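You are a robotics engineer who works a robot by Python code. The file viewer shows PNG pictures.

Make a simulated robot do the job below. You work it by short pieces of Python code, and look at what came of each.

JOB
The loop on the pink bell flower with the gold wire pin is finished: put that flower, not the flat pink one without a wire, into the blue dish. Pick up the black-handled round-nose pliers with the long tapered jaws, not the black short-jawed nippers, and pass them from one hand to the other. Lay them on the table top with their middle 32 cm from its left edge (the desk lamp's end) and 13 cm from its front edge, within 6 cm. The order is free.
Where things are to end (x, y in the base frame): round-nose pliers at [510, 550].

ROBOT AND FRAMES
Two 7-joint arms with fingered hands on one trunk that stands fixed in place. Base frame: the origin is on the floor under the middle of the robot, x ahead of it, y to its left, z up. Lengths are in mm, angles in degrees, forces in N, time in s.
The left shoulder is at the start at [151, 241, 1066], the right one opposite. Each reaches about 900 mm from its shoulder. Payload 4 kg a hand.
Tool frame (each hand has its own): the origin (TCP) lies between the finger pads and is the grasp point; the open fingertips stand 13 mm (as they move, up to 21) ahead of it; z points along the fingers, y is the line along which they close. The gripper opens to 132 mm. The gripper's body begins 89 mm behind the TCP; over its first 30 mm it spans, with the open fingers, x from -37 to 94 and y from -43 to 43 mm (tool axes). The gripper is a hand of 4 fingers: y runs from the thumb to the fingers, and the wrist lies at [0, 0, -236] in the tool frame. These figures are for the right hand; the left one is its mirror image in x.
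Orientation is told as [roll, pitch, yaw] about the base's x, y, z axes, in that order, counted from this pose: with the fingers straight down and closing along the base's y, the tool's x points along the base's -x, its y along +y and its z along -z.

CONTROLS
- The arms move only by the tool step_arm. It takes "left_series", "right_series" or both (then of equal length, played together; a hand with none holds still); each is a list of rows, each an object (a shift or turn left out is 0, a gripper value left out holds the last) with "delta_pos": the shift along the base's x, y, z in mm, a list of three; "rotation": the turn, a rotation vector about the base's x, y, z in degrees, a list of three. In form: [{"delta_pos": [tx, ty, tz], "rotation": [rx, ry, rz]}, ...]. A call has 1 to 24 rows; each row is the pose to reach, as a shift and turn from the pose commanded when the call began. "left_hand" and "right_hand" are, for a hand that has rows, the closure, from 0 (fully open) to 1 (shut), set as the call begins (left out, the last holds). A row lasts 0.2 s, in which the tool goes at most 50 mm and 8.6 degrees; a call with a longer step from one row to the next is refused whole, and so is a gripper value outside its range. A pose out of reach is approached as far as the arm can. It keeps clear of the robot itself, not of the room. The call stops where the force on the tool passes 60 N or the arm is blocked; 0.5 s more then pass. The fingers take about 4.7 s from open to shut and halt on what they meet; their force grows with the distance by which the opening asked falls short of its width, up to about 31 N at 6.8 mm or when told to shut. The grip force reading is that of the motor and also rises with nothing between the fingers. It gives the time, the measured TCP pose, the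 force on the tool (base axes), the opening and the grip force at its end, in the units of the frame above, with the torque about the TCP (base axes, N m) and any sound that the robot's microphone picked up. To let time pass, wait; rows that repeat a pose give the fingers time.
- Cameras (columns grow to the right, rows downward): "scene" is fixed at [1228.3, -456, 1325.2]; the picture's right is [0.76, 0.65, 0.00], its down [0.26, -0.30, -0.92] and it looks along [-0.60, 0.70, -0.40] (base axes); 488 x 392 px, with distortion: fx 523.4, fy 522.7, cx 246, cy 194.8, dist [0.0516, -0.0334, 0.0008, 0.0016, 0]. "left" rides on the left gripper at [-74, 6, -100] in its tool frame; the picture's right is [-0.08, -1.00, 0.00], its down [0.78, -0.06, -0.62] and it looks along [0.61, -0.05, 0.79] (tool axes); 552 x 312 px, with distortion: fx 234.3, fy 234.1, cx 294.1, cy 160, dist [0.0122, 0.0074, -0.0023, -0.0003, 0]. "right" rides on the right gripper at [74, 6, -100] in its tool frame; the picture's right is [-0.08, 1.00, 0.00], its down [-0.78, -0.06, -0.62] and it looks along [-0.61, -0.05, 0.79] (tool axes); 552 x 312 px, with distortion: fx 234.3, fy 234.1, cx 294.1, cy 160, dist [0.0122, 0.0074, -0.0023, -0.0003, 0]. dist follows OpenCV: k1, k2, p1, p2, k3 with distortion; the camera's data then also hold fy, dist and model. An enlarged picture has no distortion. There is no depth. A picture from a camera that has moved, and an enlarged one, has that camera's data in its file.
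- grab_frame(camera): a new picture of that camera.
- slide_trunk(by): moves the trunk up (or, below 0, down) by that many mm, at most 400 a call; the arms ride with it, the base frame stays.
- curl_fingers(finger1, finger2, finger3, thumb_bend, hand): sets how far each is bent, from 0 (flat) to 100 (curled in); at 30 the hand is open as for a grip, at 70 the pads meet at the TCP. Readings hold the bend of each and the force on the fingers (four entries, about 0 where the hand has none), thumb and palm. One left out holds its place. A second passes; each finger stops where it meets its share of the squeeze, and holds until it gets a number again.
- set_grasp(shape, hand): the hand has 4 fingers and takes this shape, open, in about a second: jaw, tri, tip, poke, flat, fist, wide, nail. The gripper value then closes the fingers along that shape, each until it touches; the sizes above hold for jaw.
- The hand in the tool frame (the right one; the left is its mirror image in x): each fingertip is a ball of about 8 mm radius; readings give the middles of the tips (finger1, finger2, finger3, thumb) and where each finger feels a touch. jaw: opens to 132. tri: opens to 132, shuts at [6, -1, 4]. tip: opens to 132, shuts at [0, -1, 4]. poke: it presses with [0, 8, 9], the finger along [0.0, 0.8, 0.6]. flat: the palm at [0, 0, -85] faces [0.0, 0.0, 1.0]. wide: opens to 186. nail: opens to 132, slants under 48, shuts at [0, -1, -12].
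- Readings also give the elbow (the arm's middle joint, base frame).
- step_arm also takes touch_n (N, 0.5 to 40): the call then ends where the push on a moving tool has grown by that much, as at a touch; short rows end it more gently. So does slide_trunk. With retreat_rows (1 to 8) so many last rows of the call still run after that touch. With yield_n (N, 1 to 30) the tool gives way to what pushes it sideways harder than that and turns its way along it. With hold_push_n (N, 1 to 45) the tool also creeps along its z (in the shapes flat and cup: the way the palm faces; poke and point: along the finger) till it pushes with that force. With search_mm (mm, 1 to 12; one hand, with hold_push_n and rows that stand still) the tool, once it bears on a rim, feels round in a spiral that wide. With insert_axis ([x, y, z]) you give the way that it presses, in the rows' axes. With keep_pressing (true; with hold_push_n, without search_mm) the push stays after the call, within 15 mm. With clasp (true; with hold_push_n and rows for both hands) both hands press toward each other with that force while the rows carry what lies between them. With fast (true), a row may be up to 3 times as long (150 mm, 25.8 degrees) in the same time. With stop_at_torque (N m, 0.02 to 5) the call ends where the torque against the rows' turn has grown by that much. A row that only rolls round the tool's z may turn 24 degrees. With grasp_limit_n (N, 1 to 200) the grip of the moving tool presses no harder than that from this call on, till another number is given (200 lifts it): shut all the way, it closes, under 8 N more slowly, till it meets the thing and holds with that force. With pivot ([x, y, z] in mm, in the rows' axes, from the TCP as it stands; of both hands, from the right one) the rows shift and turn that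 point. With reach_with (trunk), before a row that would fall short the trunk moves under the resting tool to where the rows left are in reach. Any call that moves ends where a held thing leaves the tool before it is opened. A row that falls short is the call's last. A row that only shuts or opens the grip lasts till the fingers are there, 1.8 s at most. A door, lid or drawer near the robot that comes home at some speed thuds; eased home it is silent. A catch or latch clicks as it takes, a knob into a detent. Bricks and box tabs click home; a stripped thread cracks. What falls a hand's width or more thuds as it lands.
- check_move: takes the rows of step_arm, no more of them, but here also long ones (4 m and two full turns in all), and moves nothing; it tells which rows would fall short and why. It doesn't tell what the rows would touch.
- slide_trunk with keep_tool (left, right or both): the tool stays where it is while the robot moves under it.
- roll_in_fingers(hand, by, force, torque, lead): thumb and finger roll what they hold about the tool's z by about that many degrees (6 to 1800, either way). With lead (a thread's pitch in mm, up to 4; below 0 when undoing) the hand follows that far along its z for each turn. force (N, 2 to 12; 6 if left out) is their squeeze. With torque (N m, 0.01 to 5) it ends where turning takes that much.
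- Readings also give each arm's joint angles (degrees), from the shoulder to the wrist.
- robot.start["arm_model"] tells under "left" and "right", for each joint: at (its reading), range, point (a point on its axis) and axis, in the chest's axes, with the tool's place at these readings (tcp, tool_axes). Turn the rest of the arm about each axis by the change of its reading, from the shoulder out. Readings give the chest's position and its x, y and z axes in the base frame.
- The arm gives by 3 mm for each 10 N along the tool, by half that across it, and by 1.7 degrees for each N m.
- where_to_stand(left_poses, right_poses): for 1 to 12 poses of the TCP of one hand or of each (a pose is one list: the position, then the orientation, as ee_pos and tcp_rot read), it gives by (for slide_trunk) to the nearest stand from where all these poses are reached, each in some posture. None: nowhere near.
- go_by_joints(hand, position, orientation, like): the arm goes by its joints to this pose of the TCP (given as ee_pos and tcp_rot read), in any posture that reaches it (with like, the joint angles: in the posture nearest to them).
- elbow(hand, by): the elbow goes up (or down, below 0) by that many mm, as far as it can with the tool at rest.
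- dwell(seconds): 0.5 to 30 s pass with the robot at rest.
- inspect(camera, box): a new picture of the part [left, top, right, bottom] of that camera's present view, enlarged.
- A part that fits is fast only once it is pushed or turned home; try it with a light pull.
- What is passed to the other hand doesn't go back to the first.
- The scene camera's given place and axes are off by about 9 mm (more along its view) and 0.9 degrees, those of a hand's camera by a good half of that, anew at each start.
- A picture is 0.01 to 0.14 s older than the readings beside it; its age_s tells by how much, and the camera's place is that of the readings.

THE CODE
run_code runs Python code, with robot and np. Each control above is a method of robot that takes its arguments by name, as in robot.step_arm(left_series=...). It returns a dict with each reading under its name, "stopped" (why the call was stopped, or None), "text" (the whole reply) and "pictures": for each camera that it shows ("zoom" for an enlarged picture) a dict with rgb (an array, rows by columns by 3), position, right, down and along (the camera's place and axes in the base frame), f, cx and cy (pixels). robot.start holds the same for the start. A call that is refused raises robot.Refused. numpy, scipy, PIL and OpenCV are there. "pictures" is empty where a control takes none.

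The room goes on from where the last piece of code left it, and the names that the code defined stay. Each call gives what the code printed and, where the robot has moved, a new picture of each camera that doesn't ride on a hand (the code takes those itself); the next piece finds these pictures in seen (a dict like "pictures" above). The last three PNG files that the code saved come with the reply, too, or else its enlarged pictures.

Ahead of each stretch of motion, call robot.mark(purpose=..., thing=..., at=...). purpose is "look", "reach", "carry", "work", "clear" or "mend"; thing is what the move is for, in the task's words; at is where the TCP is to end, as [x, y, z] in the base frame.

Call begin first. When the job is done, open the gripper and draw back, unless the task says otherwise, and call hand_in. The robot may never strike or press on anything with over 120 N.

Request:
begin()

```text
The code runs in /workdir/runs/start0.
time: 0.0
left_ee_pos: [399.5, 479.9, 1061.7]
left_tcp_rot: [0.0, 0.0, 0.0]
left_force: [-0.6, 0.9, 0.3]
left_wrist_torque: [-0.02, 0.0, 0.02]
left_finger_gap: 132.1
left_gripper_force: 0.1
left_shape: jaw
left_bend: [30.0, 30.0, 30.0, 30.0]
left_finger forces: [0.0, 0.0, 0.1, 0.0, 0.0, 0.1]
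left_fingertips: [[-22.8, 73.7, 5.1], [-0.4, 73.9, 4.2], [23.4, 73.3, 4.4], [0.2, -75.7, 4.2]]
left_joint angles: [169.6, -16.8, -76.2, 112.8, 37.5, -77.6, 7.1]
left_elbow: [344.4, 172.3, 1344.6]
right_ee_pos: [534.6, 44.9, 971.2]
right_tcp_rot: [0.0, 0.1, 0.0]
right_force: [-0.4, 0.0, 0.7]
right_wrist_torque: [0.03, 0.0, 0.0]
right_finger_gap: 131.9
right_gripper_force: 0.1
right_shape: jaw
right_bend: [30.0, 30.0, 30.0, 30.0]
right_finger forces: [0.0, 0.1, 0.0, 0.0, 0.0, 0.0]
right_fingertips: [[23.3, 73.6, 5.3], [-0.6, 73.5, 5.4], [-22.9, 73.9, 4.4], [-0.1, -75.3, 4.0]]
right_joint angles: [169.5, -5.7, 46.3, 93.1, -23.2, -60.9, -35.3]
right_elbow: [353.6, -185.5, 1336.7]
trunk travel left (down, up): [-85.0, 266.0]
chest position: [132.1, 0.1, 1073.2]
chest axes: [[0.9193, 0.0004, -0.3936], [-0.0004, 1.0, 0.0], [0.3936, 0.0002, 0.9193]]
at 0 s; pictures: scene
```

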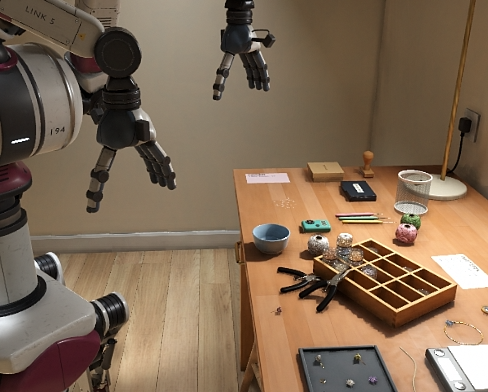

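```python
print(robot.start.keys())
print(robot.start['arm_model'])
from PIL import Image
import cv2
def save(p,name,s=1):
    im=Image.fromarray(np.asarray(p['rgb']).astype(np.uint8))
    if s!=1: im=im.resize((int(im.width*s),int(im.height*s)),Image.LANCZOS)
    im.save(name)
def meta(p): return {k:v for k,v in p.items() if k!='rgb'}
sc=robot.grab_frame(camera='scene')['pictures']['scene']; print(meta(sc))
L0=robot.grab_frame(camera='left')['pictures']['left']; print(meta(L0))
R0=robot.grab_frame(camera='right')['pictures']['right']; print(meta(R0))
save(sc,'sc.png',2.5);save(L0,'l.png',2);save(R0,'r.png',2)
```

```text
dict_keys(['stopped', 'text', 'time', 'left_ee_pos', 'left_tcp_rot', 'left_force', 'left_wrist_torque', 'left_finger_gap', 'left_gripper_force', 'left_shape', 'left_bend', 'left_finger forces', 'left_fingertips', 'left_joint angles', 'left_elbow', 'right_ee_pos', 'right_tcp_rot', 'right_force', 'right_wrist_torque', 'right_finger_gap', 'right_gripper_force', 'right_shape', 'right_bend', 'right_finger forces', 'right_fingertips', 'right_joint angles', 'right_elbow', 'trunk travel left (down, up)', 'chest position', 'chest axes', 'pictures', 'arm_model'])
{'left': {'at': [169.6, -16.81, -76.23, 112.81, 37.51, -77.6, 7.13], 'range': [[-66.0, 170.0], [-23.0, 147.0], [-147.0, 147.0], [2.0, 144.0], [-164.0, 164.0], [-115.0, 115.0], [-172.0, 172.0]], 'point': [[20.0, 170.2, 0.0], [20.0, 241.2, 0.0], [37.8, 211.4, 96.9], [88.0, 170.2, 330.2], [116.0, 271.3, 344.2], [158.2, 480.1, 311.9], [179.8, 480.1, 261.3]], 'axis': [[0.0, -1.0, 0.0], [-0.9836, 0.0, 0.1806], [-0.1729, 0.2893, -0.9415], [-0.9428, 0.2279, 0.2431], [-0.1956, -0.9692, 0.1499], [0.9122, -0.1237, 0.3907], [-0.3937, 0.0, 0.9192]], 'slides': [False, False, False, False, False, False, False], 'tcp':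 [251.2, 480.1, 94.6], 'tool_axes': [[-0.9192, -0.0004, -0.3937], [-0.0003, 1.0, -0.0002], [0.3937, 0.0, -0.9192]]}, 'right': {'at': [169.49, -5.7, 46.31, 93.06, -23.19, -60.89, -35.32], 'range': [[-66.0, 170.0], [-23.0, 147.0], [-147.0, 147.0], [2.0, 144.0], [-164.0, 164.0], [-115.0, 115.0], [-172.0, 172.0]], 'point': [[20.0, -170.2, 0.0], [20.0, -241.2, 0.0], [38.7, -231.0, 100.7], [102.6, -185.2, 329.8], [175.6, -108.7, 334.0], [316.8, 44.9, 280.5], [338.4, 44.9, 229.9]], 'axis': [[0.0, -1.0, 0.0], [0.9832, 0.0, -0.1824], [0.1815, 0.0993, 0.9784], [-0.7235, 0.6873, 0.0645], [0.6554, 0.7132, -0.2485], [0.7504, -0.5776, 0.3213], [0.3937, 0.0001, -0.9193]], 'slides': [False, False, False, False, False, False, False], 'tcp': [409.8, 44.9, 63.2], 'tool_axes': [[-0.9193, -0.0005, -0.3937], [-0.0005, 1.0, -0.0001], [0.3937, 0.0001, -0.9193]]}}
{'position': array([1228.3, -456. , 1325.2]), 'right': array([0.7582, 0.652 , 0.    ]), 'down': array([ 0.2584, -0.3005, -0.9181]), 'along': array([-0.5986,  0.6962, -0.3963]), 'f': 523.4, 'cx': 246.0, 'cy': 194.8, 'fy': 522.7, 'dist': array([ 0.0516, -0.0334,  0.0008,  0.0016,  0.    ]), 'model': 'radial', 'age_s': 0.047}
{'position': array([ 474.7,  487.3, 1162. ]), 'right': array([ 7.790e-02, -9.969e-01, -9.000e-04]), 'down': array([-0.7852, -0.062 ,  0.6162]), 'along': array([-0.6143, -0.0472, -0.7876]), 'f': 234.3, 'cx': 294.1, 'cy': 160.0, 'fy': 234.1, 'dist': array([ 0.0122,  0.0074, -0.0023, -0.0003,  0.    ]), 'model': 'radial', 'age_s': 0.044}
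{'position': array([ 460.8,   50.6, 1071.9]), 'right': array([ 7.710e-02,  9.971e-01, -9.000e-04]), 'down': array([ 0.7854, -0.0602,  0.616 ]), 'along': array([ 0.6142, -0.0482, -0.7877]), 'f': 234.3, 'cx': 294.1, 'cy': 160.0, 'fy': 234.1, 'dist': array([ 0.0122,  0.0074, -0.0023, -0.0003,  0.    ]), 'model': 'radial', 'age_s': 0.038}
at 0 s; pictures: sc.png, l.png, r.png
```

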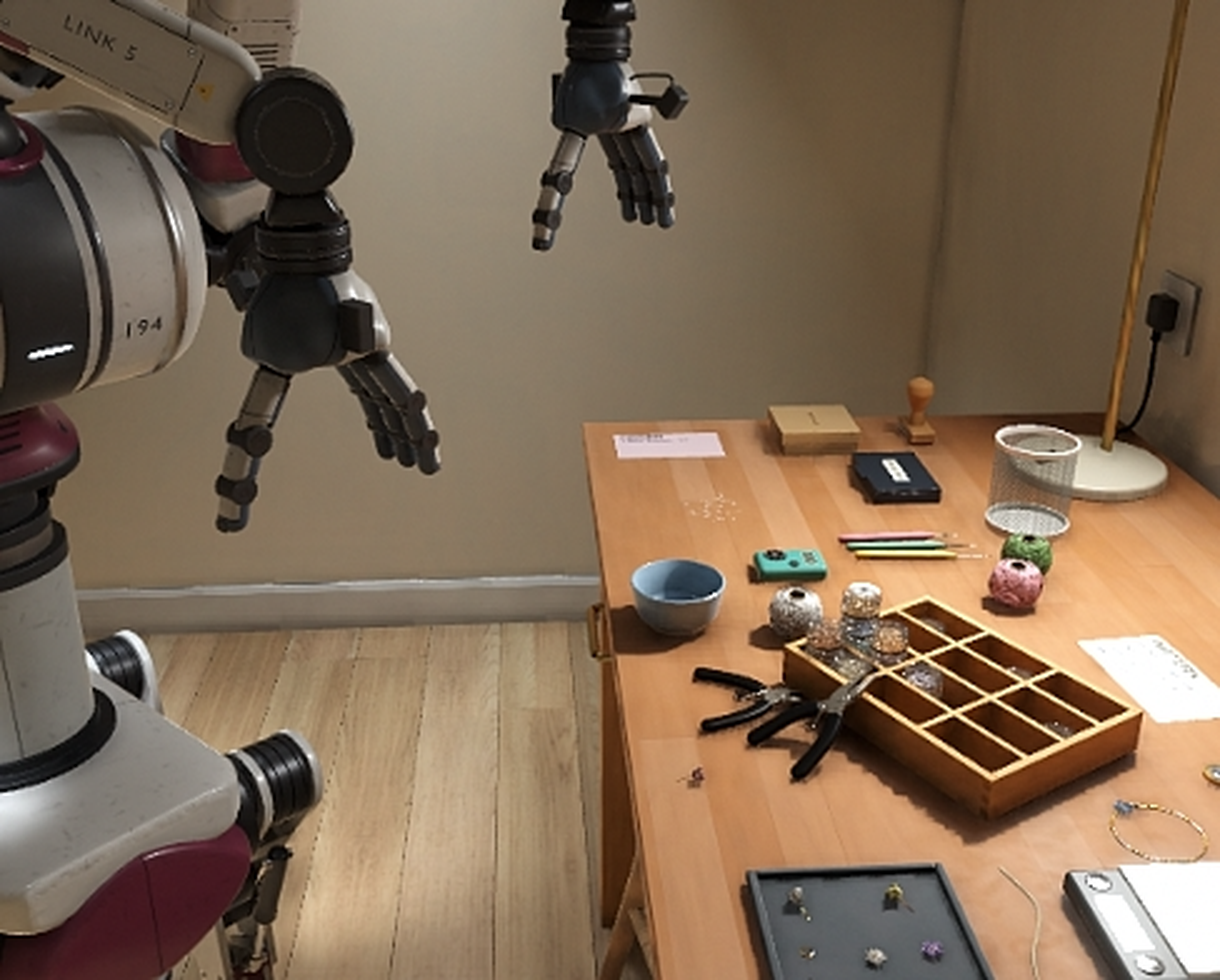

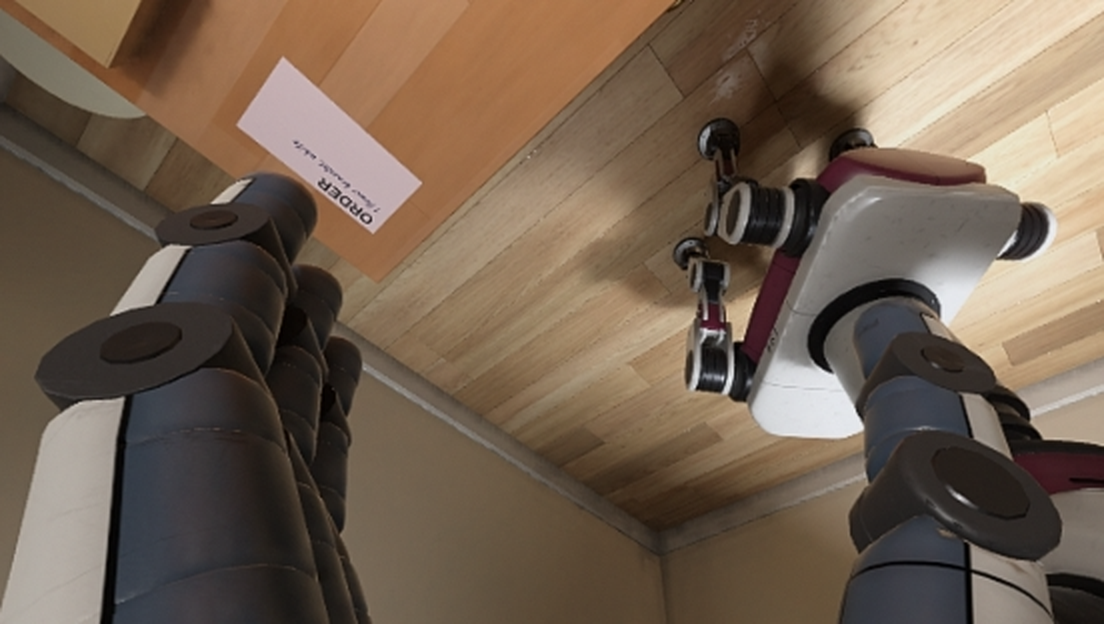

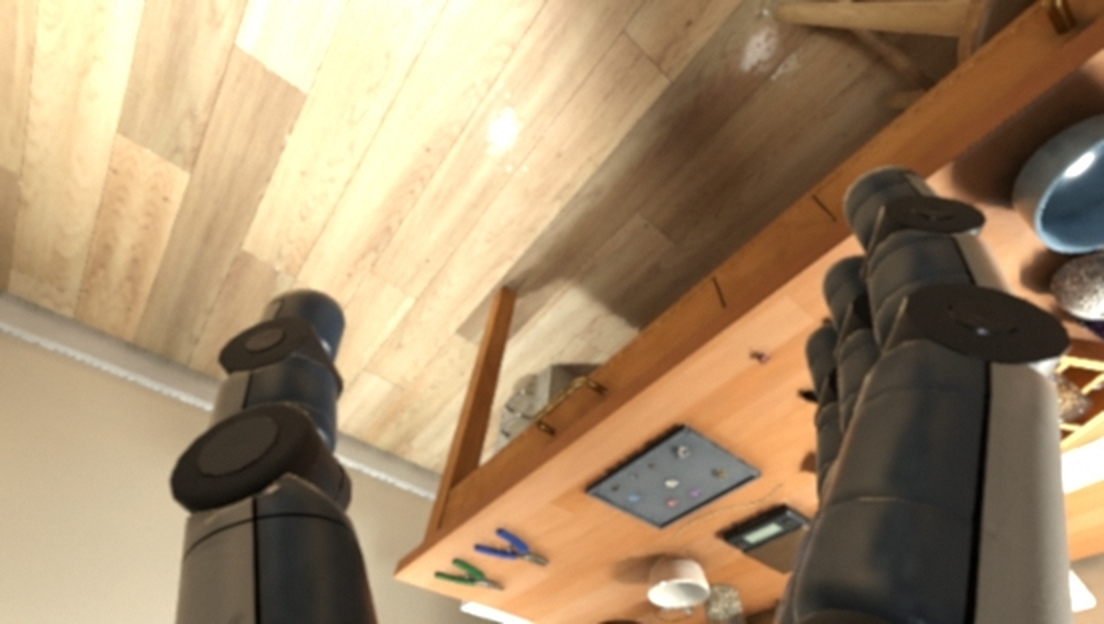

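```python
def insp(cam,box,name=None):
    p=robot.inspect(camera=cam,box=box)['pictures']['zoom']
    if name: save(p,name)
    return p
z1=insp('scene',[265,245,365,325],'z1.png'); print(meta(z1),z1['rgb'].shape)
z2=insp('scene',[258,294,298,326],'z2.png'); print(meta(z2),z2['rgb'].shape)
z3=insp('scene',[290,325,400,392],'z3.png')
```

```text
{'position': array([1228.3, -456. , 1325.2]), 'right': array([0.7582, 0.652 , 0.    ]), 'down': array([ 0.2584, -0.3005, -0.9181]), 'along': array([-0.5986,  0.6962, -0.3963]), 'f': 2565.8, 'cx': -92.8, 'cy': -245.3, 'age_s': 0.047} (392, 488, 3)
{'position': array([1228.3, -456. , 1325.2]), 'right': array([0.7582, 0.652 , 0.    ]), 'down': array([ 0.2584, -0.3005, -0.9181]), 'along': array([-0.5986,  0.6962, -0.3963]), 'f': 6406.6, 'cx': -146.2, 'cy': -1211.6, 'age_s': 0.047} (392, 488, 3)
at 0 s; pictures: z1.png, z2.png, z3.png
```

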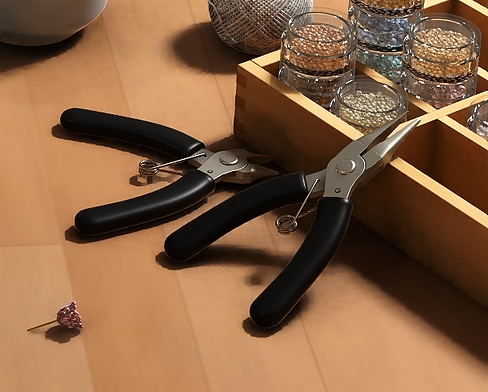

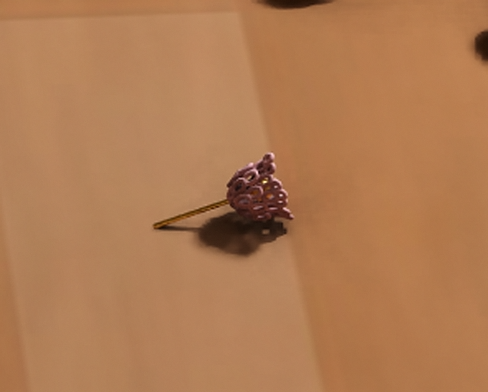

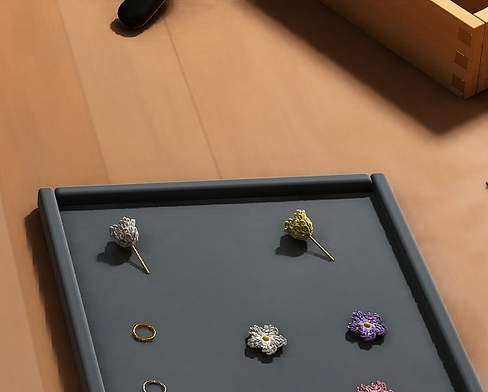

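```python
zr1=insp('right',[350,160,410,194],'zr1.png'); print(meta(zr1),zr1['rgb'].shape)
zr2=insp('right',[280,200,400,268],'zr2.png'); print(meta(zr2))
zl1=insp('left',[50,15,280,145],'zl1.png'); print(meta(zl1))
```

```text
{'position': array([ 460.8,   50.6, 1071.9]), 'right': array([ 7.710e-02,  9.971e-01, -9.000e-04]), 'down': array([ 0.7854, -0.0602,  0.616 ]), 'along': array([ 0.6142, -0.0482, -0.7877]), 'f': 2160.3, 'cx': -514.6, 'cy': -0.1, 'age_s': 0.038} (315, 552, 3)
{'position': array([ 460.8,   50.6, 1071.9]), 'right': array([ 7.710e-02,  9.971e-01, -9.000e-04]), 'down': array([ 0.7854, -0.0602,  0.616 ]), 'along': array([ 0.6142, -0.0482, -0.7877]), 'f': 1079.5, 'cx': 64.7, 'cy': -184.2, 'age_s': 0.038}
{'position': array([ 474.7,  487.3, 1162. ]), 'right': array([ 7.790e-02, -9.969e-01, -9.000e-04]), 'down': array([-0.7852, -0.062 ,  0.6162]), 'along': array([-0.6143, -0.0472, -0.7876]), 'f': 568.7, 'cx': 582.8, 'cy': 348.8, 'age_s': 0.044}
at 0 s; pictures: zr1.png, zr2.png, zl1.png
```

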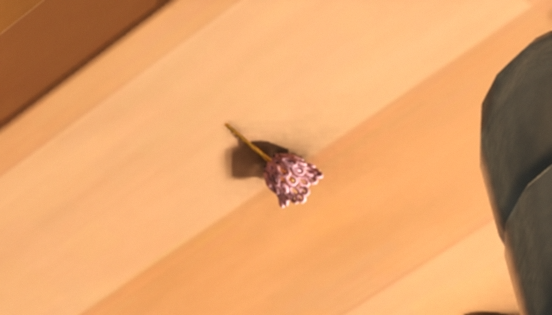

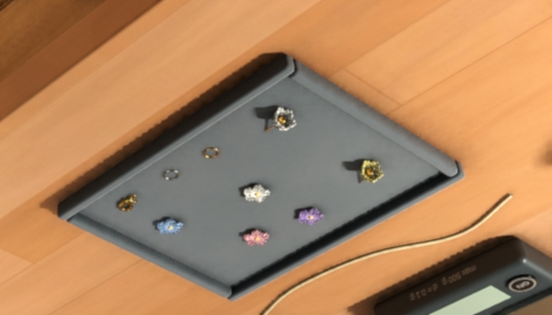

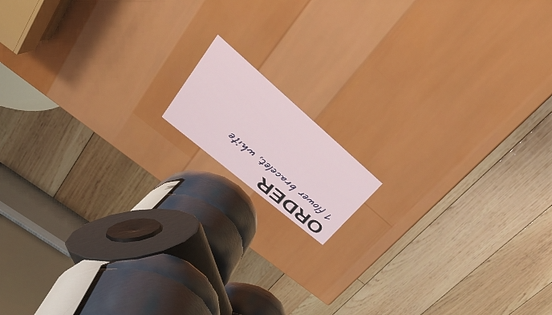

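```python
z4=insp('scene',[225,150,325,230],'z4.png'); print(meta(z4))
z5=insp('scene',[240,205,320,269],'z5.png'); print(meta(z5))
z6=insp('scene',[292,260,360,316],'z6.png'); print(meta(z6))
```

```text
{'position': array([1228.3, -456. , 1325.2]), 'right': array([0.7582, 0.652 , 0.    ]), 'down': array([ 0.2584, -0.3005, -0.9181]), 'along': array([-0.5986,  0.6962, -0.3963]), 'f': 2557.4, 'cx': 102.6, 'cy': 219.2, 'age_s': 0.047}
{'position': array([1228.3, -456. , 1325.2]), 'right': array([0.7582, 0.652 , 0.    ]), 'down': array([ 0.2584, -0.3005, -0.9181]), 'along': array([-0.5986,  0.6962, -0.3963]), 'f': 3196.8, 'cx': 36.6, 'cy': -61.9, 'age_s': 0.047}
{'position': array([1228.3, -456. , 1325.2]), 'right': array([0.7582, 0.652 , 0.    ]), 'down': array([ 0.2584, -0.3005, -0.9181]), 'along': array([-0.5986,  0.6962, -0.3963]), 'f': 3669.8, 'cx': -314.6, 'cy': -456.2, 'age_s': 0.047}
at 0 s; pictures: z4.png, z5.png, z6.png
```

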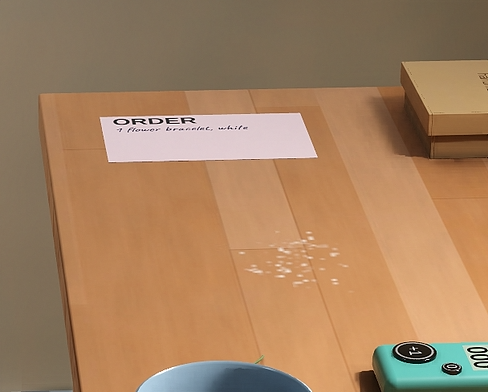

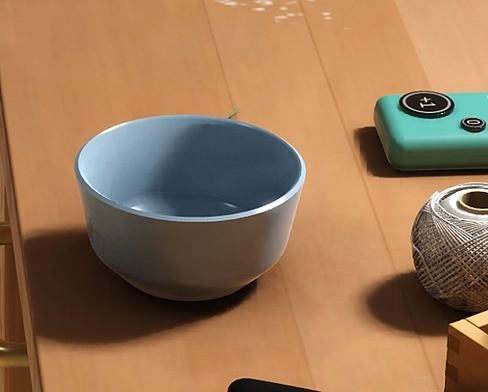

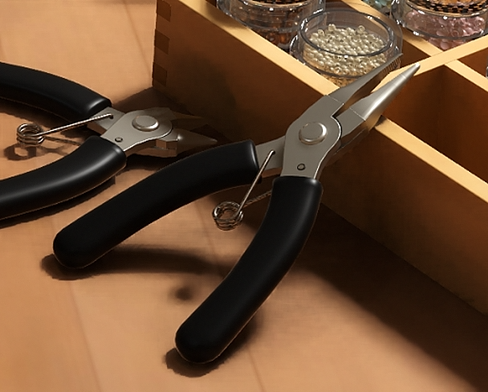

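```python
def ray(p,u,v):
    if 'dist' in p and p.get('dist') is not None:
        K=np.array([[p['f'],0,p['cx']],[0,p.get('fy',p['f']),p['cy']],[0,0,1.]])
        x,y=cv2.undistortPoints(np.array([[[u,v]]],float),K,np.array(p['dist'],float))[0,0]
    else:
        x=(u-p['cx'])/p['f']; y=(v-p['cy'])/p['f']
    d=x*np.array(p['right'])+y*np.array(p['down'])+np.array(p['along'])
    return np.array(p['position'],float),d/np.linalg.norm(d)
def onz(p,u,v,z):
    o,d=ray(p,u,v); return o+d*(z-o[2])/d[2]
def tri(*rs):
    A=np.zeros((3,3));b=np.zeros(3)
    for o,d in rs:
        M=np.eye(3)-np.outer(d,d);A+=M;b+=M@o
    X=np.linalg.solve(A,b)
    return X,[float(np.linalg.norm(np.cross(X-o,d))) for o,d in rs]
def proj(p,X):
    X=np.array(X,float)-np.array(p['position'])
    x=X@np.array(p['right'])/(X@np.array(p['along']));y=X@np.array(p['down'])/(X@np.array(p['along']))
    if p.get('dist') is not None:
        k1,k2,p1,p2,k3=p['dist'];r2=x*x+y*y;k=1+k1*r2+k2*r2*r2+k3*r2**3
        x,y=x*k+2*p1*x*y+p2*(r2+2*x*x),y*k+p1*(r2+2*y*y)+2*p2*x*y
    return np.array([p['cx']+p['f']*x,p['cy']+p.get('fy',p['f'])*y])
np.set_printoptions(precision=1,suppress=True)
print('pin end',tri(ray(z2,154,227),ray(zr1,226,124)))
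print('pin base',tri(ray(z2,228,202),ray(zr1,270,160)))
print('flower',tri(ray(z2,258,192),ray(zr1,291,178)))
print('white flat',tri(ray(z3,266,338),ray(zr2,255,193)))
print('purple flat',tri(ray(z3,367,324),ray(zr2,310,215)))
print('gold ring',tri(ray(z3,144,332),ray(zr2,211,153)))
print('tray corner',tri(ray(z3,46,190),ray(zr2,292,59)))
print('tray corner2',tri(ray(z3,379,175),ray(zr2,458,169)))
print('card',tri(ray(z4,100,117),ray(zl1,322,245)))
print('card',tri(ray(z4,108,162),ray(zl1,382,184)))
print('card',tri(ray(z4,318,157),ray(zl1,218,35)))
print('card',tri(ray(z4,300,113),ray(zl1,162,116)))
print('corner',tri(ray(z4,39,94),ray(zl1,328,305)))
```

```text
pin end (array([749.1, 171.5, 753.9]), [1.7095785400242955, 1.7095785400243741])
pin base (array([756.3, 180.1, 757.2]), [1.752670688927272, 1.7526706889272414])
flower (array([759.4, 183.7, 758.8]), [2.207099368758829, 2.2070993687587968])
white flat (array([949.1, 107. , 760.6]), [1.7951990496101338, 1.795199049610011])
purple flat (array([971.3, 135.6, 760.2]), [2.0345308253958363, 2.03453082539574])
gold ring (array([915.8,  84.7, 758.9]), [2.0836282613213224, 2.08362826132136])
tray corner (array([849. , 121. , 758.8]), [1.1854860187103489, 1.1854860187102343])
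tray corner2 (array([937.5, 206.4, 760. ]), [1.2286034441331672, 1.2286034441330735])
card (array([242.6, 683.7, 745.5]), [2.7674410506804232, 2.767441050680485])
card (array([298.5, 627.2, 746.9]), [2.133002953680523, 2.133002953680666])
card (array([389.6, 719. , 745.6]), [0.38068936168468354, 0.38068936168456197])
card (array([333.9, 775.7, 743.7]), [0.42782194434548526, 0.4278219443458497])
corner (array([184. , 690.6, 745.3]), [3.3495948593873988, 3.349594859387428])
at 0 s; pictures: none, as the robot has not moved
```

```python
T=751
print('front edge',onz(z4,39,94,T),onz(z4,78,390,T),onz(z5,36,392,T),onz(sc,263,391,T))
print('handle A end',onz(z6,72,252,T+6),' B end',onz(z6,197,342,T+6))
print('nipper handles',onz(z1,70,118,T+6),onz(z1,86,222,T+6),onz(z1,228,160,T+8),onz(z1,275,168,T+5))
b0=onz(z6,155,88,T);print('box corner bottom',b0)
for h in (30,35,40,45,50): print(h,onz(z1,237,65,T+h),onz(z1,235,135,T))
for h in (30,35,40,45,50,55): print(h,'tips',onz(z6,419,63,T+h),onz(z6,402,55,T+h),'pivot',onz(z6,313,132,T+h),'rim',onz(z6,380,135,T+h),onz(z6,488,220,T+h))
for h in (40,45,50,55,60): print(h,'dish',onz(z5,76,167,T+h),onz(z5,306,167,T+h),onz(z5,190,114,T+h),onz(z5,190,221,T+h))
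print('dish base',onz(z5,188,301,T))
z7=insp('scene',[300,225,465,335],'z7.png')
z8=insp('scene',[325,255,365,287],'z8.png')
zr3=insp('right',[460,40,552,230],'zr3.png')
```

```text
front edge [198.5 679.3 751. ] [489.7 384.5 751. ] [615.5 256.4 751. ] [856.5  14.6 751. ]
handle A end [763.8 244.4 757. ]  B end [812.  232.1 757. ]
nipper handles [673.5 294.4 757. ] [725.4 236.6 757. ] [744.  307.8 759. ] [759.4 319.3 756. ]
box corner bottom [728.7 336.7 751. ]
30 [724.3 341.7 781. ] [728.5 336.7 751. ]
35 [728.9 334.4 786. ] [728.5 336.7 751. ]
40 [733.5 327.  791. ] [728.5 336.7 751. ]
45 [738.2 319.7 796. ] [728.5 336.7 751. ]
50 [742.8 312.4 801. ] [728.5 336.7 751. ]
30 tips [803.8 354.9 781. ] [797.9 355.5 781. ] pivot [800.2 304.6 781. ] rim [814.8 315.2 781. ] [857.6 298.  781. ]
35 tips [807.7 347.4 786. ] [801.9 348.  786. ] pivot [804.1 297.6 786. ] rim [818.6 308.1 786. ] [861. 291. 786.]
40 tips [811.6 340.  791. ] [805.8 340.6 791. ] pivot [808.1 290.6 791. ] rim [822.4 301.  791. ] [864.4 284.1 791. ]
45 tips [815.5 332.5 796. ] [809.8 333.1 796. ] pivot [812.  283.6 796. ] rim [826.2 293.9 796. ] [867.8 277.2 796. ]
50 tips [819.4 325.1 801. ] [813.7 325.7 801. ] pivot [815.9 276.6 801. ] rim [830.  286.8 801. ] [871.2 270.2 801. ]
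55 tips [823.3 317.6 806. ] [817.7 318.2 806. ] pivot [819.9 269.6 806. ] rim [833.8 279.8 806. ] [874.7 263.3 806. ]
40 dish [568.4 333.3 791. ] [631.5 387.6 791. ] [573.1 394.  791. ] [625. 328. 791.]
45 dish [574.6 326.  796. ] [637.1 379.7 796. ] [579.3 386.  796. ] [630.6 320.7 796. ]
50 dish [580.8 318.6 801. ] [642.6 371.8 801. ] [585.4 378.1 801. ] [636.3 313.4 801. ]
55 dish [586.9 311.2 806. ] [648.2 363.9 806. ] [591.5 370.1 806. ] [641.9 306.  806. ]
60 dish [593.1 303.8 811. ] [653.8 356.  811. ] [597.7 362.2 811. ] [647.6 298.7 811. ]
dish base [616.4 339.  751. ]
at 0 s; pictures: z7.png, z8.png, zr3.png
```

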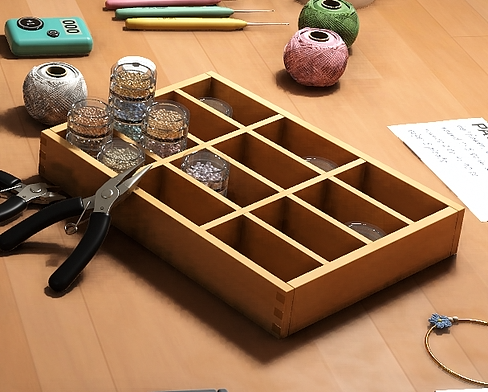

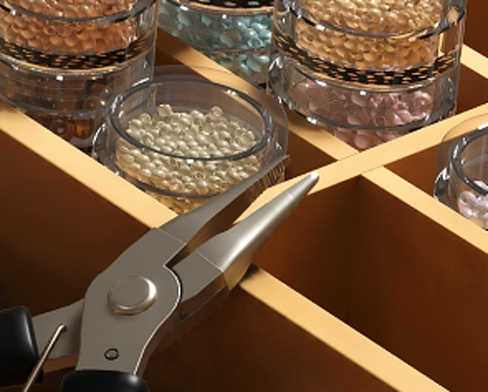

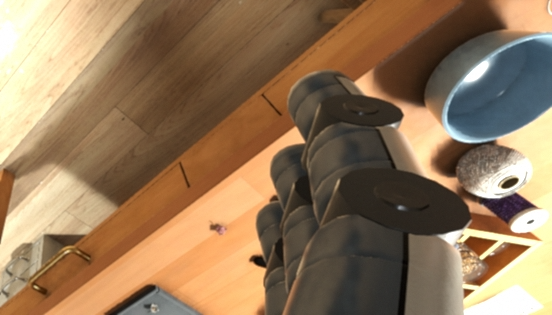

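```python
from scipy.spatial.transform import Rotation as Rot, Slerp
RB=np.diag([-1.,1,-1])
def R_of(rpy): return Rot.from_euler('xyz',rpy,degrees=True).as_matrix()@RB
def rpy_of(R): return Rot.from_matrix(R@RB.T).as_euler('xyz',degrees=True)
def rv(v): return Rot.from_rotvec(np.array(v,float),degrees=True).as_matrix()
def pose(p,R): return [float(x) for x in list(p)+list(rpy_of(R))]
def wts(**k):
    try:
        r=robot.where_to_stand(**k); return r['text']
    except robot.Refused as e: return 'REF '+str(e)
a=np.array([np.cos(np.radians(74)),np.sin(np.radians(74)),0]); side=np.cross(a,[0,0,1])
for yaw in (-106,74):
  for lean in (0,15,22,30,40,50):
    R=rv(side*lean)@R_of([0,0,yaw])
    print(yaw,lean,R[:,2].round(2).tolist(),wts(right_poses=[pose([793,255,780],R)]))
for yaw in (50,-130):
    print('flower L',yaw,wts(left_poses=[[759,184,750,0,0,yaw],[607,351,780,0,0,yaw]]))
    print('flower R',yaw,wts(right_poses=[[759,184,750,0,0,yaw]]))
print(wts(left_poses=[[510,550,765,0,0,0]]))
print(wts(right_poses=[[510,550,765,0,0,0]]))
```

```text
-106 0 [0.0, 0.0, -1.0] by: None
-106 15 [0.07, 0.25, -0.97] by: None
-106 22 [0.1, 0.36, -0.93] by: None
-106 30 [0.14, 0.48, -0.87] by: None
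-106 40 [0.18, 0.62, -0.77] by: None
-106 50 [0.21, 0.74, -0.64] by: None
74 0 [0.0, 0.0, -1.0] by: None
74 15 [0.07, 0.25, -0.97] by: None
74 22 [0.1, 0.36, -0.93] by: None
74 30 [0.14, 0.48, -0.87] by: None
74 40 [0.18, 0.62, -0.77] by: None
74 50 [0.21, 0.74, -0.64] by: None
flower L 50 by: 0.0
flower R 50 by: None
flower L -130 by: 0.0
flower R -130 by: None
by: 0.0
by: None
at 0 s; pictures: scene
```

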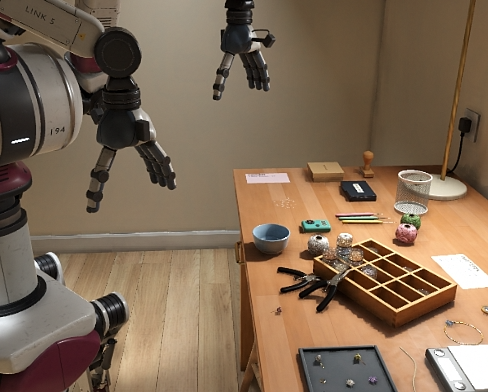

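```python
import time
AM=robot.start['arm_model']
def fk_chest(h,q):
    m=AM[h]; Rt=np.eye(3); t=np.zeros(3); pts=[];axs=[]
    for i in range(7):
        ax=np.array(m['axis'][i]);ax=ax/np.linalg.norm(ax);p=np.array(m['point'][i])
        pts.append(Rt@p+t);axs.append(Rt@ax)
        Ri=rv(ax*(q[i]-m['at'][i]))
        t=Rt@(p-Ri@p)+t; Rt=Rt@Ri
    return Rt@np.array(m['tcp'])+t, Rt@np.array(m['tool_axes']).T, np.array(pts),np.array(axs)
def chest(r): return np.array(r['chest position']),np.array(r['chest axes']).T
C0=chest(robot.start)
def fk(h,q,C):
    p,R,pts,axs=fk_chest(h,q); return C[1]@p+C[0],C[1]@R,pts@C[1].T+C[0],axs@C[1].T
for h in('left','right'):
    q=np.array(robot.start[h+'_joint angles']);p,R,pts,axs=fk(h,q,C0);print(p,rpy_of(R),pts)
    q[3]=2;p,R,pts,axs=fk(h,q,C0);print('max',np.linalg.norm(pts[5]-pts[1]))
    for e in (10,20,30):
        q[3]=e;p,R,pts,axs=fk(h,q,C0);print(e,np.linalg.norm(pts[5]-pts[1]))
t0=time.time()
S=np.array([151,-241.])
for tgt in ([793,255],[510,550]):
    d=np.array(tgt)-S;D=np.linalg.norm(d);d/=D
    print('D',D)
    for rr in (600,630,650,670,690,710,730,750):
        p=S+d*rr
        print(rr,p,wts(right_poses=[[p[0],p[1],770,0,0,-106]]),end=' | ')
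    print()
print(time.time()-t0)
```

```text
[ 400.2  480.3 1061.2] [-0.  0. -0.] [[ 150.4  170.3 1065.3]
 [ 150.4  241.3 1065.3]
 [ 204.9  211.6 1147.4]
 [ 342.9  170.5 1342.1]
 [ 374.2  271.6 1343.9]
 [ 400.3  480.3 1297.6]
 [ 400.2  480.3 1242.5]]
max 660.9602206922576
10 662.7986923316219
20 660.563532716458
30 653.309069023663
[533.5  44.9 969.9] [-0.  0.  0.] [[ 150.6 -170.1 1065.3]
 [ 150.6 -241.1 1065.3]
 [ 207.4 -230.9 1150.6]
 [ 356.3 -185.  1336. ]
 [ 425.  -108.5 1311.1]
 [ 533.6   45.1 1206.2]
 [ 533.5   45.1 1151.2]]
max 660.9456743098117
10 662.7863204516871
20 660.5538640527759
30 653.3021106361105
D 811.2829346165245
600 [625.8 125.8] by: None | 630 [649.5 144.2] by: None | 650 [665.4 156.4] by: None | 670 [681.2 168.6] by: None | 690 [697.  180.9] by: None | 710 [712.9 193.1] by: None | 730 [728.7 205.3] by: None | 750 [744.5 217.5] by: None | 
D 868.6552826063973
600 [399.  305.4] by: None | 630 [411.4 332.7] by: None | 650 [419.6 350.9] by: None | 670 [427.9 369.1] by: None | 690 [436.2 387.3] by: None | 710 [444.4 405.5] by: None | 730 [452.7 423.7] by: None | 750 [461. 442.] by: None | 
1.7606770992279053
at 0 s; pictures: scene
```

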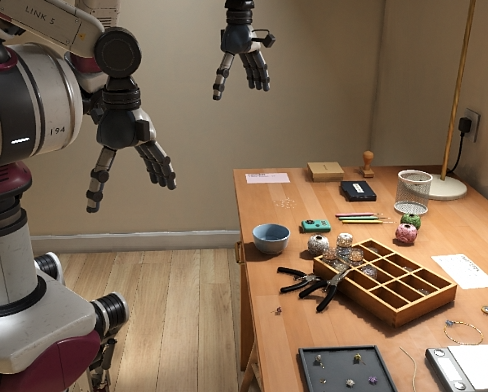

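```python
for z in (770,900,1000):
  for y in (-241,-100,0,60,120,180,240):
    out=[]
    for x in (450,550,650,700,750,780,800,820,850,880,910):
        out.append(f"{x}:{wts(right_poses=[[x,y,z,0,0,-106]])[4:]}")
    print(z,y,' '.join(out))
```

```text
770 -241 450:0.0 550:0.0 650:0.0 700:0.0 750:0.0 780:None 800:None 820:None 850:None 880:None 910:None
770 -100 450:0.0 550:0.0 650:0.0 700:0.0 750:0.0 780:None 800:None 820:None 850:None 880:None 910:None
770 0 450:100.0 550:100.0 650:0.0 700:0.0 750:None 780:None 800:None 820:None 850:None 880:None 910:None
770 60 450:0.0 550:100.0 650:0.0 700:None 750:None 780:None 800:None 820:None 850:None 880:None 910:None
770 120 450:None 550:None 650:None 700:None 750:None 780:None 800:None 820:None 850:None 880:None 910:None
770 180 450:None 550:None 650:None 700:None 750:None 780:None 800:None 820:None 850:None 880:None 910:None
770 240 450:None 550:None 650:None 700:None 750:None 780:None 800:None 820:None 850:None 880:None 910:None
900 -241 450:0.0 550:0.0 650:0.0 700:0.0 750:0.0 780:None 800:None 820:None 850:None 880:None 910:None
900 -100 450:0.0 550:0.0 650:0.0 700:0.0 750:0.0 780:None 800:None 820:None 850:None 880:None 910:None
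900 0 450:0.0 550:0.0 650:100.0 700:None 750:None 780:None 800:None 820:None 850:None 880:None 910:None
900 60 450:0.0 550:0.0 650:None 700:None 750:None 780:None 800:None 820:None 850:None 880:None 910:None
900 120 450:0.0 550:None 650:None 700:None 750:None 780:None 800:None 820:None 850:None 880:None 910:None
900 180 450:0.0 550:None 650:None 700:None 750:None 780:None 800:None 820:None 850:None 880:None 910:None
900 240 450:None 550:None 650:None 700:None 750:None 780:None 800:None 820:None 850:None 880:None 910:None
1000 -241 450:0.0 550:0.0 650:0.0 700:0.0 750:0.0 780:None 800:None 820:None 850:None 880:None 910:None
1000 -100 450:0.0 550:0.0 650:0.0 700:0.0 750:None 780:None 800:None 820:None 850:None 880:None 910:None
1000 0 450:0.0 550:0.0 650:0.0 700:None 750:None 780:None 800:None 820:None 850:None 880:None 910:None
1000 60 450:0.0 550:0.0 650:None 700:None 750:None 780:None 800:None 820:None 850:None 880:None 910:None
1000 120 450:0.0 550:0.0 650:None 700:None 750:None 780:None 800:None 820:None 850:None 880:None 910:None
1000 180 450:0.0 550:None 650:None 700:None 750:None 780:None 800:None 820:None 850:None 880:None 910:None
1000 240 450:None 550:None 650:None 700:None 750:None 780:None 800:None 820:None 850:None 880:None 910:None
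at 0 s; pictures: scene
```

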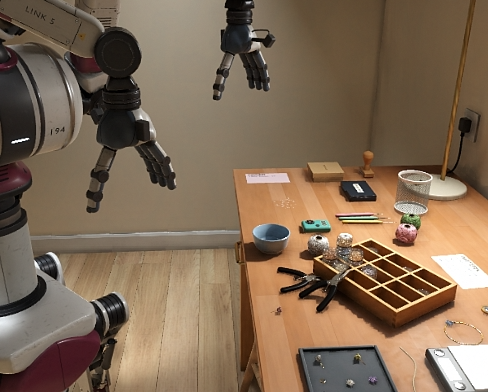

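```python
for z in (200,300,400,500,600,700,800,900,1000,1100,1200,1300):
    out=[]
    for x in (350,450,500,550,600,650,700,730,760,770,790,820):
        out.append(f"{x}:{wts(right_poses=[[x+236,-300,z+236,0,-90,0]])[4:]}")
    print('wrist z',z+236,' '.join(out))
def chk(**k):
    try: return robot.check_move(**k)['text']
    except robot.Refused as e: return 'REF '+str(e)
def row(p0,R0,p,R): return {'delta_pos':[float(x) for x in np.array(p)-np.array(p0)],'rotation':[float(x) for x in Rot.from_matrix(R@R0.T).as_rotvec(degrees=True)]}
pR=np.array(robot.start['right_ee_pos']);RR=R_of(robot.start['right_tcp_rot'])
pL=np.array(robot.start['left_ee_pos']);RL=R_of(robot.start['left_tcp_rot'])
for x in (780,800,830,880):
    print(x,chk(right_series=[row(pR,RR,[x,-241,800],RR)]))
R=rv(side*40)@R_of([0,0,-106])
print(chk(right_series=[row(pR,RR,[793,255,780],R)]))
```

```text
wrist z 436 350:None 450:None 500:None 550:None 600:None 650:None 700:None 730:None 760:None 770:None 790:None 820:None
wrist z 536 350:0.0 450:0.0 500:None 550:None 600:None 650:None 700:None 730:None 760:None 770:None 790:None 820:None
wrist z 636 350:0.0 450:0.0 500:0.0 550:0.0 600:0.0 650:None 700:None 730:None 760:None 770:None 790:None 820:None
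wrist z 736 350:0.0 450:0.0 500:0.0 550:0.0 600:0.0 650:0.0 700:None 730:None 760:None 770:None 790:None 820:None
wrist z 836 350:0.0 450:0.0 500:0.0 550:0.0 600:0.0 650:0.0 700:0.0 730:0.0 760:None 770:None 790:None 820:None
wrist z 936 350:100.0 450:0.0 500:0.0 550:0.0 600:0.0 650:0.0 700:0.0 730:0.0 760:0.0 770:None 790:None 820:None
wrist z 1036 350:100.0 450:0.0 500:0.0 550:0.0 600:0.0 650:0.0 700:0.0 730:0.0 760:0.0 770:0.0 790:None 820:None
wrist z 1136 350:100.0 450:0.0 500:0.0 550:0.0 600:0.0 650:0.0 700:0.0 730:0.0 760:0.0 770:0.0 790:None 820:None
wrist z 1236 350:0.0 450:0.0 500:0.0 550:0.0 600:0.0 650:0.0 700:0.0 730:0.0 760:None 770:None 790:None 820:None
wrist z 1336 350:0.0 450:0.0 500:0.0 550:0.0 600:0.0 650:0.0 700:0.0 730:None 760:None 770:None 790:None 820:None
wrist z 1436 350:0.0 450:0.0 500:0.0 550:200.0 600:0.0 650:0.0 700:None 730:None 760:None 770:None 790:None 820:None
wrist z 1536 350:0.0 450:100.0 500:200.0 550:200.0 600:200.0 650:None 700:None 730:None 760:None 770:None 790:None 820:None
780 every row is in reach
right fingertips at the last pose, as now bent (base frame): [[756.0, -167.0, 795.0], [779.0, -167.0, 795.0], [802.0, -167.0, 795.0], [779.0, -316.0, 796.0]]
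800 every row is in reach
right fingertips at the last pose, as now bent (base frame): [[776.0, -167.0, 795.0], [799.0, -167.0, 795.0], [822.0, -167.0, 795.0], [799.0, -316.0, 796.0]]
830 right hand would fall short: row 1 (row 1: the arm is stretched; short by 26.0 mm and 0.0 degrees; the last pose is in reach with the trunk moved by -50.0 mm; with reach_with the robot looks for a place from which the rows are in reach)
right fingertips at the last pose, as now bent (base frame): [[806.0, -167.0, 795.0], [829.0, -167.0, 795.0], [852.0, -167.0, 795.0], [829.0, -316.0, 796.0]]
880 right hand would fall short: row 1 (row 1: the arm is stretched; short by 95.0 mm and 0.0 degrees; no clear posture reaches the last pose from here; it does with the tool turned by [0.0, -30.0, 0.0] degrees about the base axes; with reach_with the robot looks for a place from which the rows are in reach)
right fingertips at the last pose, as now bent (base frame): [[856.0, -167.0, 795.0], [879.0, -167.0, 795.0], [902.0, -167.0, 795.0], [879.0, -316.0, 796.0]]
right hand would fall short: row 1 (row 1: the arm would meet the robot's body; short by 107.0 mm and 31.0 degrees; no clear posture reaches the last pose from here; with reach_with the robot looks for a place from which the rows are in reach)
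right fingertips at the last pose, as now bent (base frame): [[869.0, 255.0, 790.0], [864.0, 238.0, 776.0], [860.0, 221.0, 761.0], [721.0, 278.0, 776.0]]
at 0 s; pictures: scene
```

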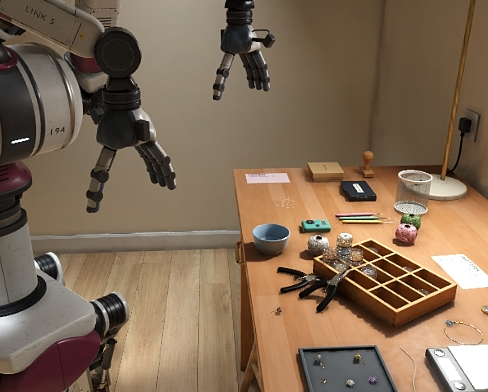

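```python
for x in (805,810,815,840,850,855,860,865,870,875):
    print(x,chk(right_series=[row(pR,RR,[x,-241,780],RR)]).split('\n')[0][:230])
for yaw in (-106,74,-60,0,30):
  for lean in (22,40,55):
    R=rv(side*lean)@R_of([0,0,yaw])
    print(yaw,lean,chk(right_series=[row(pR,RR,[793,255,780],R)]).split('\n')[0][:260])
```

```text
805 every row is in reach
810 every row is in reach
815 right hand would fall short: row 1 (row 1: the arm is stretched; short by 4.0 mm and 0.0 degrees; the last pose is in reach with the trunk moved by -50.0 mm; with reach_with the robot looks for a place from which the rows are in r
840 right hand would fall short: row 1 (row 1: the arm is stretched; short by 40.0 mm and 0.0 degrees; the last pose is in reach with the trunk moved by -50.0 mm; with reach_with the robot looks for a place from which the rows are in 
850 right hand would fall short: row 1 (row 1: the arm is stretched; short by 56.0 mm and 0.0 degrees; the last pose is in reach with the trunk moved by -50.0 mm; with reach_with the robot looks for a place from which the rows are in 
855 right hand would fall short: row 1 (row 1: the arm is stretched; short by 63.0 mm and 0.0 degrees; no clear posture reaches the last pose from here; it does with the tool turned by [0.0, -30.0, 0.0] degrees about the base axes; wi
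860 right hand would fall short: row 1 (row 1: the arm is stretched; short by 70.0 mm and 0.0 degrees; no clear posture reaches the last pose from here; it does with the tool turned by [0.0, -30.0, 0.0] degrees about the base axes; wi
865 right hand would fall short: row 1 (row 1: the arm is stretched; short by 77.0 mm and 0.0 degrees; no clear posture reaches the last pose from here; it does with the tool turned by [0.0, -30.0, 0.0] degrees about the base axes; wi
870 right hand would fall short: row 1 (row 1: the arm is stretched; short by 84.0 mm and 0.0 degrees; no clear posture reaches the last pose from here; it does with the tool turned by [0.0, -30.0, 0.0] degrees about the base axes; wi
875 right hand would fall short: row 1 (row 1: the arm is stretched; short by 90.0 mm and 0.0 degrees; no clear posture reaches the last pose from here; it does with the tool turned by [0.0, -30.0, 0.0] degrees about the base axes; wi
-106 22 right hand would fall short: row 1 (row 1: the arm would meet the robot's body; short by 167.0 mm and 47.0 degrees; no clear posture reaches the last pose from here; with reach_with the robot looks for a place from which the rows are in reach)
-106 40 right hand would fall short: row 1 (row 1: the arm would meet the robot's body; short by 107.0 mm and 31.0 degrees; no clear posture reaches the last pose from here; with reach_with the robot looks for a place from which the rows are in reach)
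-106 55 right hand would fall short: row 1 (row 1: the arm would meet the robot's body; short by 54.0 mm and 16.0 degrees; the last pose is in reach with the trunk moved by -50.0 mm; with reach_with the robot looks for a place from which the rows are in reach)
74 22 right hand would fall short: row 1 (row 1: the arm would meet the robot's body; short by 139.0 mm and 28.0 degrees; no clear posture reaches the last pose from here; with reach_with the robot looks for a place from which the rows are in reach)
74 40 right hand would fall short: row 1 (row 1: the arm would meet the robot's body; short by 73.0 mm and 15.0 degrees; no clear posture reaches the last pose from here; with reach_with the robot looks for a place from which the rows are in reach)
74 55 right hand would fall short: row 1 (row 1: the arm would meet the robot's body; short by 25.0 mm and 6.0 degrees; the last pose is in reach with the trunk moved by -50.0 mm; with reach_with the robot looks for a place from which the rows are in reach)
-60 22 right hand would fall short: row 1 (row 1: the arm would meet the robot's body; short by 156.0 mm and 26.0 degrees; no clear posture reaches the last pose from here; with reach_with the robot looks for a place from which the rows are in reach)
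-60 40 right hand would fall short: row 1 (row 1: the arm would meet the robot's body; short by 95.0 mm and 18.0 degrees; no clear posture reaches the last pose from here; with reach_with the robot looks for a place from which the rows are in reach)
-60 55 right hand would fall short: row 1 (row 1: the arm would meet the robot's body; short by 52.0 mm and 11.0 degrees; the last pose is in reach with the trunk moved by -50.0 mm; with reach_with the robot looks for a place from which the rows are in reach)
0 22 right hand would fall short: row 1 (row 1: the arm would meet the robot's body; short by 153.0 mm and 9.0 degrees; no clear posture reaches the last pose from here; with reach_with the robot looks for a place from which the rows are in reach)
0 40 right hand would fall short: row 1 (row 1: the arm would meet the robot's body; short by 84.0 mm and 9.0 degrees; no clear posture reaches the last pose from here; with reach_with the robot looks for a place from which the rows are in reach)
0 55 right hand would fall short: row 1 (row 1: the arm would meet the robot's body; short by 35.0 mm and 5.0 degrees; the last pose is in reach with the trunk moved by -50.0 mm; with reach_with the robot looks for a place from which the rows are in reach)
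30 22 right hand would fall short: row 1 (row 1: the arm would meet the robot's body; short by 156.0 mm and 15.0 degrees; no clear posture reaches the last pose from here; with reach_with the robot looks for a place from which the rows are in reach)
30 40 right hand would fall short: row 1 (row 1: the arm would meet the robot's body; short by 73.0 mm and 9.0 degrees; no clear posture reaches the last pose from here; with reach_with the robot looks for a place from which the rows are in reach)
30 55 right hand would fall short: row 1 (row 1: the arm would meet the robot's body; short by 31.0 mm and 5.0 degrees; the last pose is in reach with the trunk moved by -50.0 mm; with reach_with the robot looks for a place from which the rows are in reach)
at 0 s; pictures: scene
```

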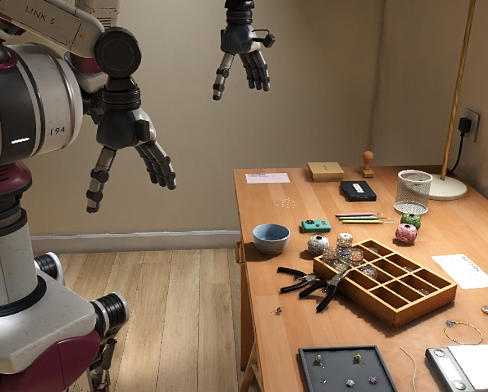

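```python
robot.mark(purpose='reach',thing='pink bell flower with the gold wire pin',at=[759,184,755])
r=robot.slide_trunk(by=-85); print(r['text'])
r=robot.set_grasp(shape='nail',hand='left'); print(r['text'])
last=r
```

```text
time: 1.6
left_ee_pos: [427.2, 481.7, 942.5]
left_tcp_rot: [0.1, 8.7, 0.0]
left_force: [-0.1, 0.1, 0.4]
left_wrist_torque: [0.03, -0.02, 0.01]
left_finger_gap: 132.1
left_gripper_force: 0.2
left_shape: jaw
left_bend: [30.0, 30.0, 30.0, 30.0]
left_finger forces: [0.0, 0.0, 0.0, 0.0, 0.1, 0.1]
left_fingertips: [[-22.8, 73.7, 5.1], [-0.4, 73.9, 4.2], [23.4, 73.3, 4.4], [0.2, -75.7, 4.2]]
left_joint angles: [169.8, -18.3, -87.3, 115.8, 41.6, -82.6, -3.1]
left_elbow: [462.1, 162.8, 1193.7]
right_ee_pos: [533.3, 44.3, 888.4]
right_tcp_rot: [0.1, 0.1, -0.1]
right_force: [0.2, 0.7, 0.5]
right_wrist_torque: [-0.03, 0.03, 0.01]
right_finger_gap: 131.9
right_gripper_force: 0.1
right_shape: jaw
right_bend: [30.0, 30.0, 30.0, 30.0]
right_finger forces: [0.0, 0.0, 0.0, 0.1, 0.0, 0.0]
right_fingertips: [[23.3, 73.6, 5.3], [-0.6, 73.5, 5.4], [-22.9, 73.9, 4.4], [-0.1, -75.3, 4.0]]
right_joint angles: [170.1, 7.9, 72.9, 103.6, -51.2, -73.4, -6.5]
right_elbow: [474.7, -258.9, 1193.0]
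trunk travel left (down, up): [0.0, 351.0]
chest position: [193.8, -0.2, 989.0]
chest axes: [[0.776, 0.0, -0.6308], [0.0, 1.0, 0.0], [0.6308, 0.0, 0.776]]
the left hand was carried 28.0 mm aside
time: 2.5
left_ee_pos: [429.5, 481.2, 941.4]
left_tcp_rot: [0.0, 9.0, 0.0]
left_force: [-0.5, 0.3, -0.4]
left_wrist_torque: [0.03, -0.01, 0.01]
left_finger_gap: 132.1
left_gripper_force: 0.0
left_shape: nail
left_bend: [3.0, 30.0, 3.0, 24.0]
left_finger forces: [0.0, 0.0, 0.1, 0.0, 0.1, 0.1]
left_fingertips: [[-23.2, 101.6, -10.1], [-0.4, 73.9, 4.2], [23.0, 101.3, -10.1], [-0.4, -76.1, 3.0]]
left_joint angles: [169.8, -18.3, -87.3, 115.8, 41.7, -82.6, -3.0]
left_elbow: [464.2, 163.7, 1192.2]
right_ee_pos: [534.6, 45.4, 887.5]
right_tcp_rot: [0.1, 0.1, -0.1]
right_force: [-0.5, 0.2, -0.4]
right_wrist_torque: [0.0, 0.0, 0.01]
right_finger_gap: 131.9
right_gripper_force: 0.1
right_shape: jaw
right_bend: [30.0, 30.0, 30.0, 30.0]
right_finger forces: [0.1, 0.0, 0.1, 0.1, 0.0, 0.0]
right_fingertips: [[23.3, 73.6, 5.3], [-0.6, 73.5, 5.4], [-22.9, 73.9, 4.4], [-0.1, -75.3, 4.0]]
right_joint angles: [170.1, 7.9, 72.8, 103.7, -51.3, -73.2, -6.5]
right_elbow: [474.7, -258.9, 1193.0]
trunk travel left (down, up): [0.0, 351.0]
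chest position: [194.3, -0.7, 990.1]
chest axes: [[0.7751, 0.0, -0.6318], [0.0, 1.0, 0.0], [0.6318, 0.0, 0.7751]]
at 2 s; pictures: scene
```

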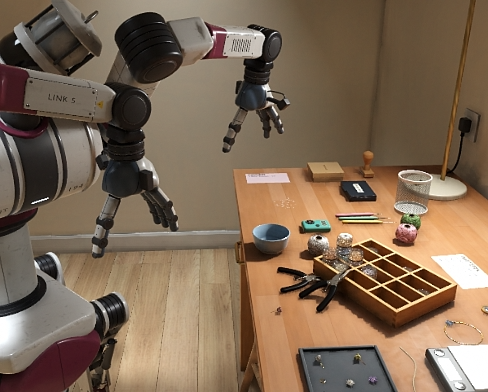

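```python
def cur(h): return np.array(last[h+'_ee_pos'],float),R_of(last[h+'_tcp_rot'])
pR,RR=cur('right');pL,RL=cur('left')
for yaw in (-106,74):
 for sl in (0,10):
  for lean in (30,35,40,45,50,55):
    R=rv(side*lean)@rv(-a*sl)@R_of([0,0,yaw])
    print(yaw,sl,lean,R[:,2].round(2).tolist(),chk(right_series=[row(pR,RR,[792,254,779],R)]).split('\n')[0][:200].replace('right hand would fall short: row 1',''))
for yaw in (50,-130):
    print(chk(left_series=[row(pL,RL,[759,184,850],R_of([0,0,yaw])),row(pL,RL,[759,184,755],R_of([0,0,yaw]))]))
L1=robot.grab_frame(camera='left')['pictures']['left'];R1=robot.grab_frame(camera='right')['pictures']['right']
save(L1,'l.png',2);save(R1,'r.png',2)
```

```text
-106 0 30 [0.14, 0.48, -0.87]  (row 1: the arm would meet the robot's body; short by 59.0 mm and 19.0 degrees; no clear posture reaches the last pose from here; it does with the tool turned by [8.
-106 0 35 [0.16, 0.55, -0.82]  (row 1: the arm would meet the robot's body; short by 33.0 mm and 10.0 degrees; no clear posture reaches the last pose from here; it does with the tool turned by [8.
-106 0 40 [0.18, 0.62, -0.77] every row is in reach
-106 0 45 [0.19, 0.68, -0.71] every row is in reach
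-106 0 50 [0.21, 0.74, -0.64] every row is in reach
-106 0 55 [0.23, 0.79, -0.57] every row is in reach
-106 10 30 [0.3, 0.43, -0.85]  (row 1: the arm would meet the robot's body; short by 35.0 mm and 12.0 degrees; no clear posture reaches the last pose from here; it does with the tool turned by [14
-106 10 35 [0.32, 0.5, -0.81] every row is in reach
-106 10 40 [0.34, 0.56, -0.75] every row is in reach
-106 10 45 [0.36, 0.62, -0.7] every row is in reach
-106 10 50 [0.37, 0.68, -0.63] every row is in reach
-106 10 55 [0.39, 0.73, -0.56] every row is in reach
74 0 30 [0.14, 0.48, -0.87]  (row 1: the arm would meet the robot's body; short by 40.0 mm and 9.0 degrees; no clear posture reaches the last pose from here; it does with the tool turned by [8.0
74 0 35 [0.16, 0.55, -0.82]  (row 1: the arm would meet the robot's body; short by 17.0 mm and 4.0 degrees; no clear posture reaches the last pose from here; it does with the tool turned by [8.0
74 0 40 [0.18, 0.62, -0.77] every row is in reach
74 0 45 [0.19, 0.68, -0.71] every row is in reach
74 0 50 [0.21, 0.74, -0.64] every row is in reach
74 0 55 [0.23, 0.79, -0.57] every row is in reach
74 10 30 [0.3, 0.43, -0.85]  (row 1: the arm would meet the robot's body; short by 30.0 mm and 6.0 degrees; no clear posture reaches the last pose from here; it does with the tool turned by [14.
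74 10 35 [0.32, 0.5, -0.81] every row is in reach
74 10 40 [0.34, 0.56, -0.75] every row is in reach
74 10 45 [0.36, 0.62, -0.7] every row is in reach
74 10 50 [0.37, 0.68, -0.63] every row is in reach
74 10 55 [0.39, 0.73, -0.56] every row is in reach
left hand would fall short: row 1, 2 (row 1: the arm would meet the robot's body; short by 385.0 mm and 44.0 degrees; another posture of the arm reaches the last pose; with reach_with the robot looks for a place from which the rows are in reach)
left fingertips at the last pose, as now bent (base frame): [[696.0, 265.0, 765.0], [702.0, 230.0, 750.0], [667.0, 230.0, 765.0], [817.0, 134.0, 752.0]]
left hand would fall short: row 1, 2 (row 1: the arm would meet the robot's body; short by 403.0 mm and 116.0 degrees; another posture of the arm reaches the last pose; with reach_with the robot looks for a place from which the rows are in reach)
left fingertips at the last pose, as now bent (base frame): [[821.0, 100.0, 765.0], [815.0, 135.0, 750.0], [851.0, 136.0, 765.0], [701.0, 232.0, 752.0]]
at 2 s; pictures: scene, l.png, r.png
```

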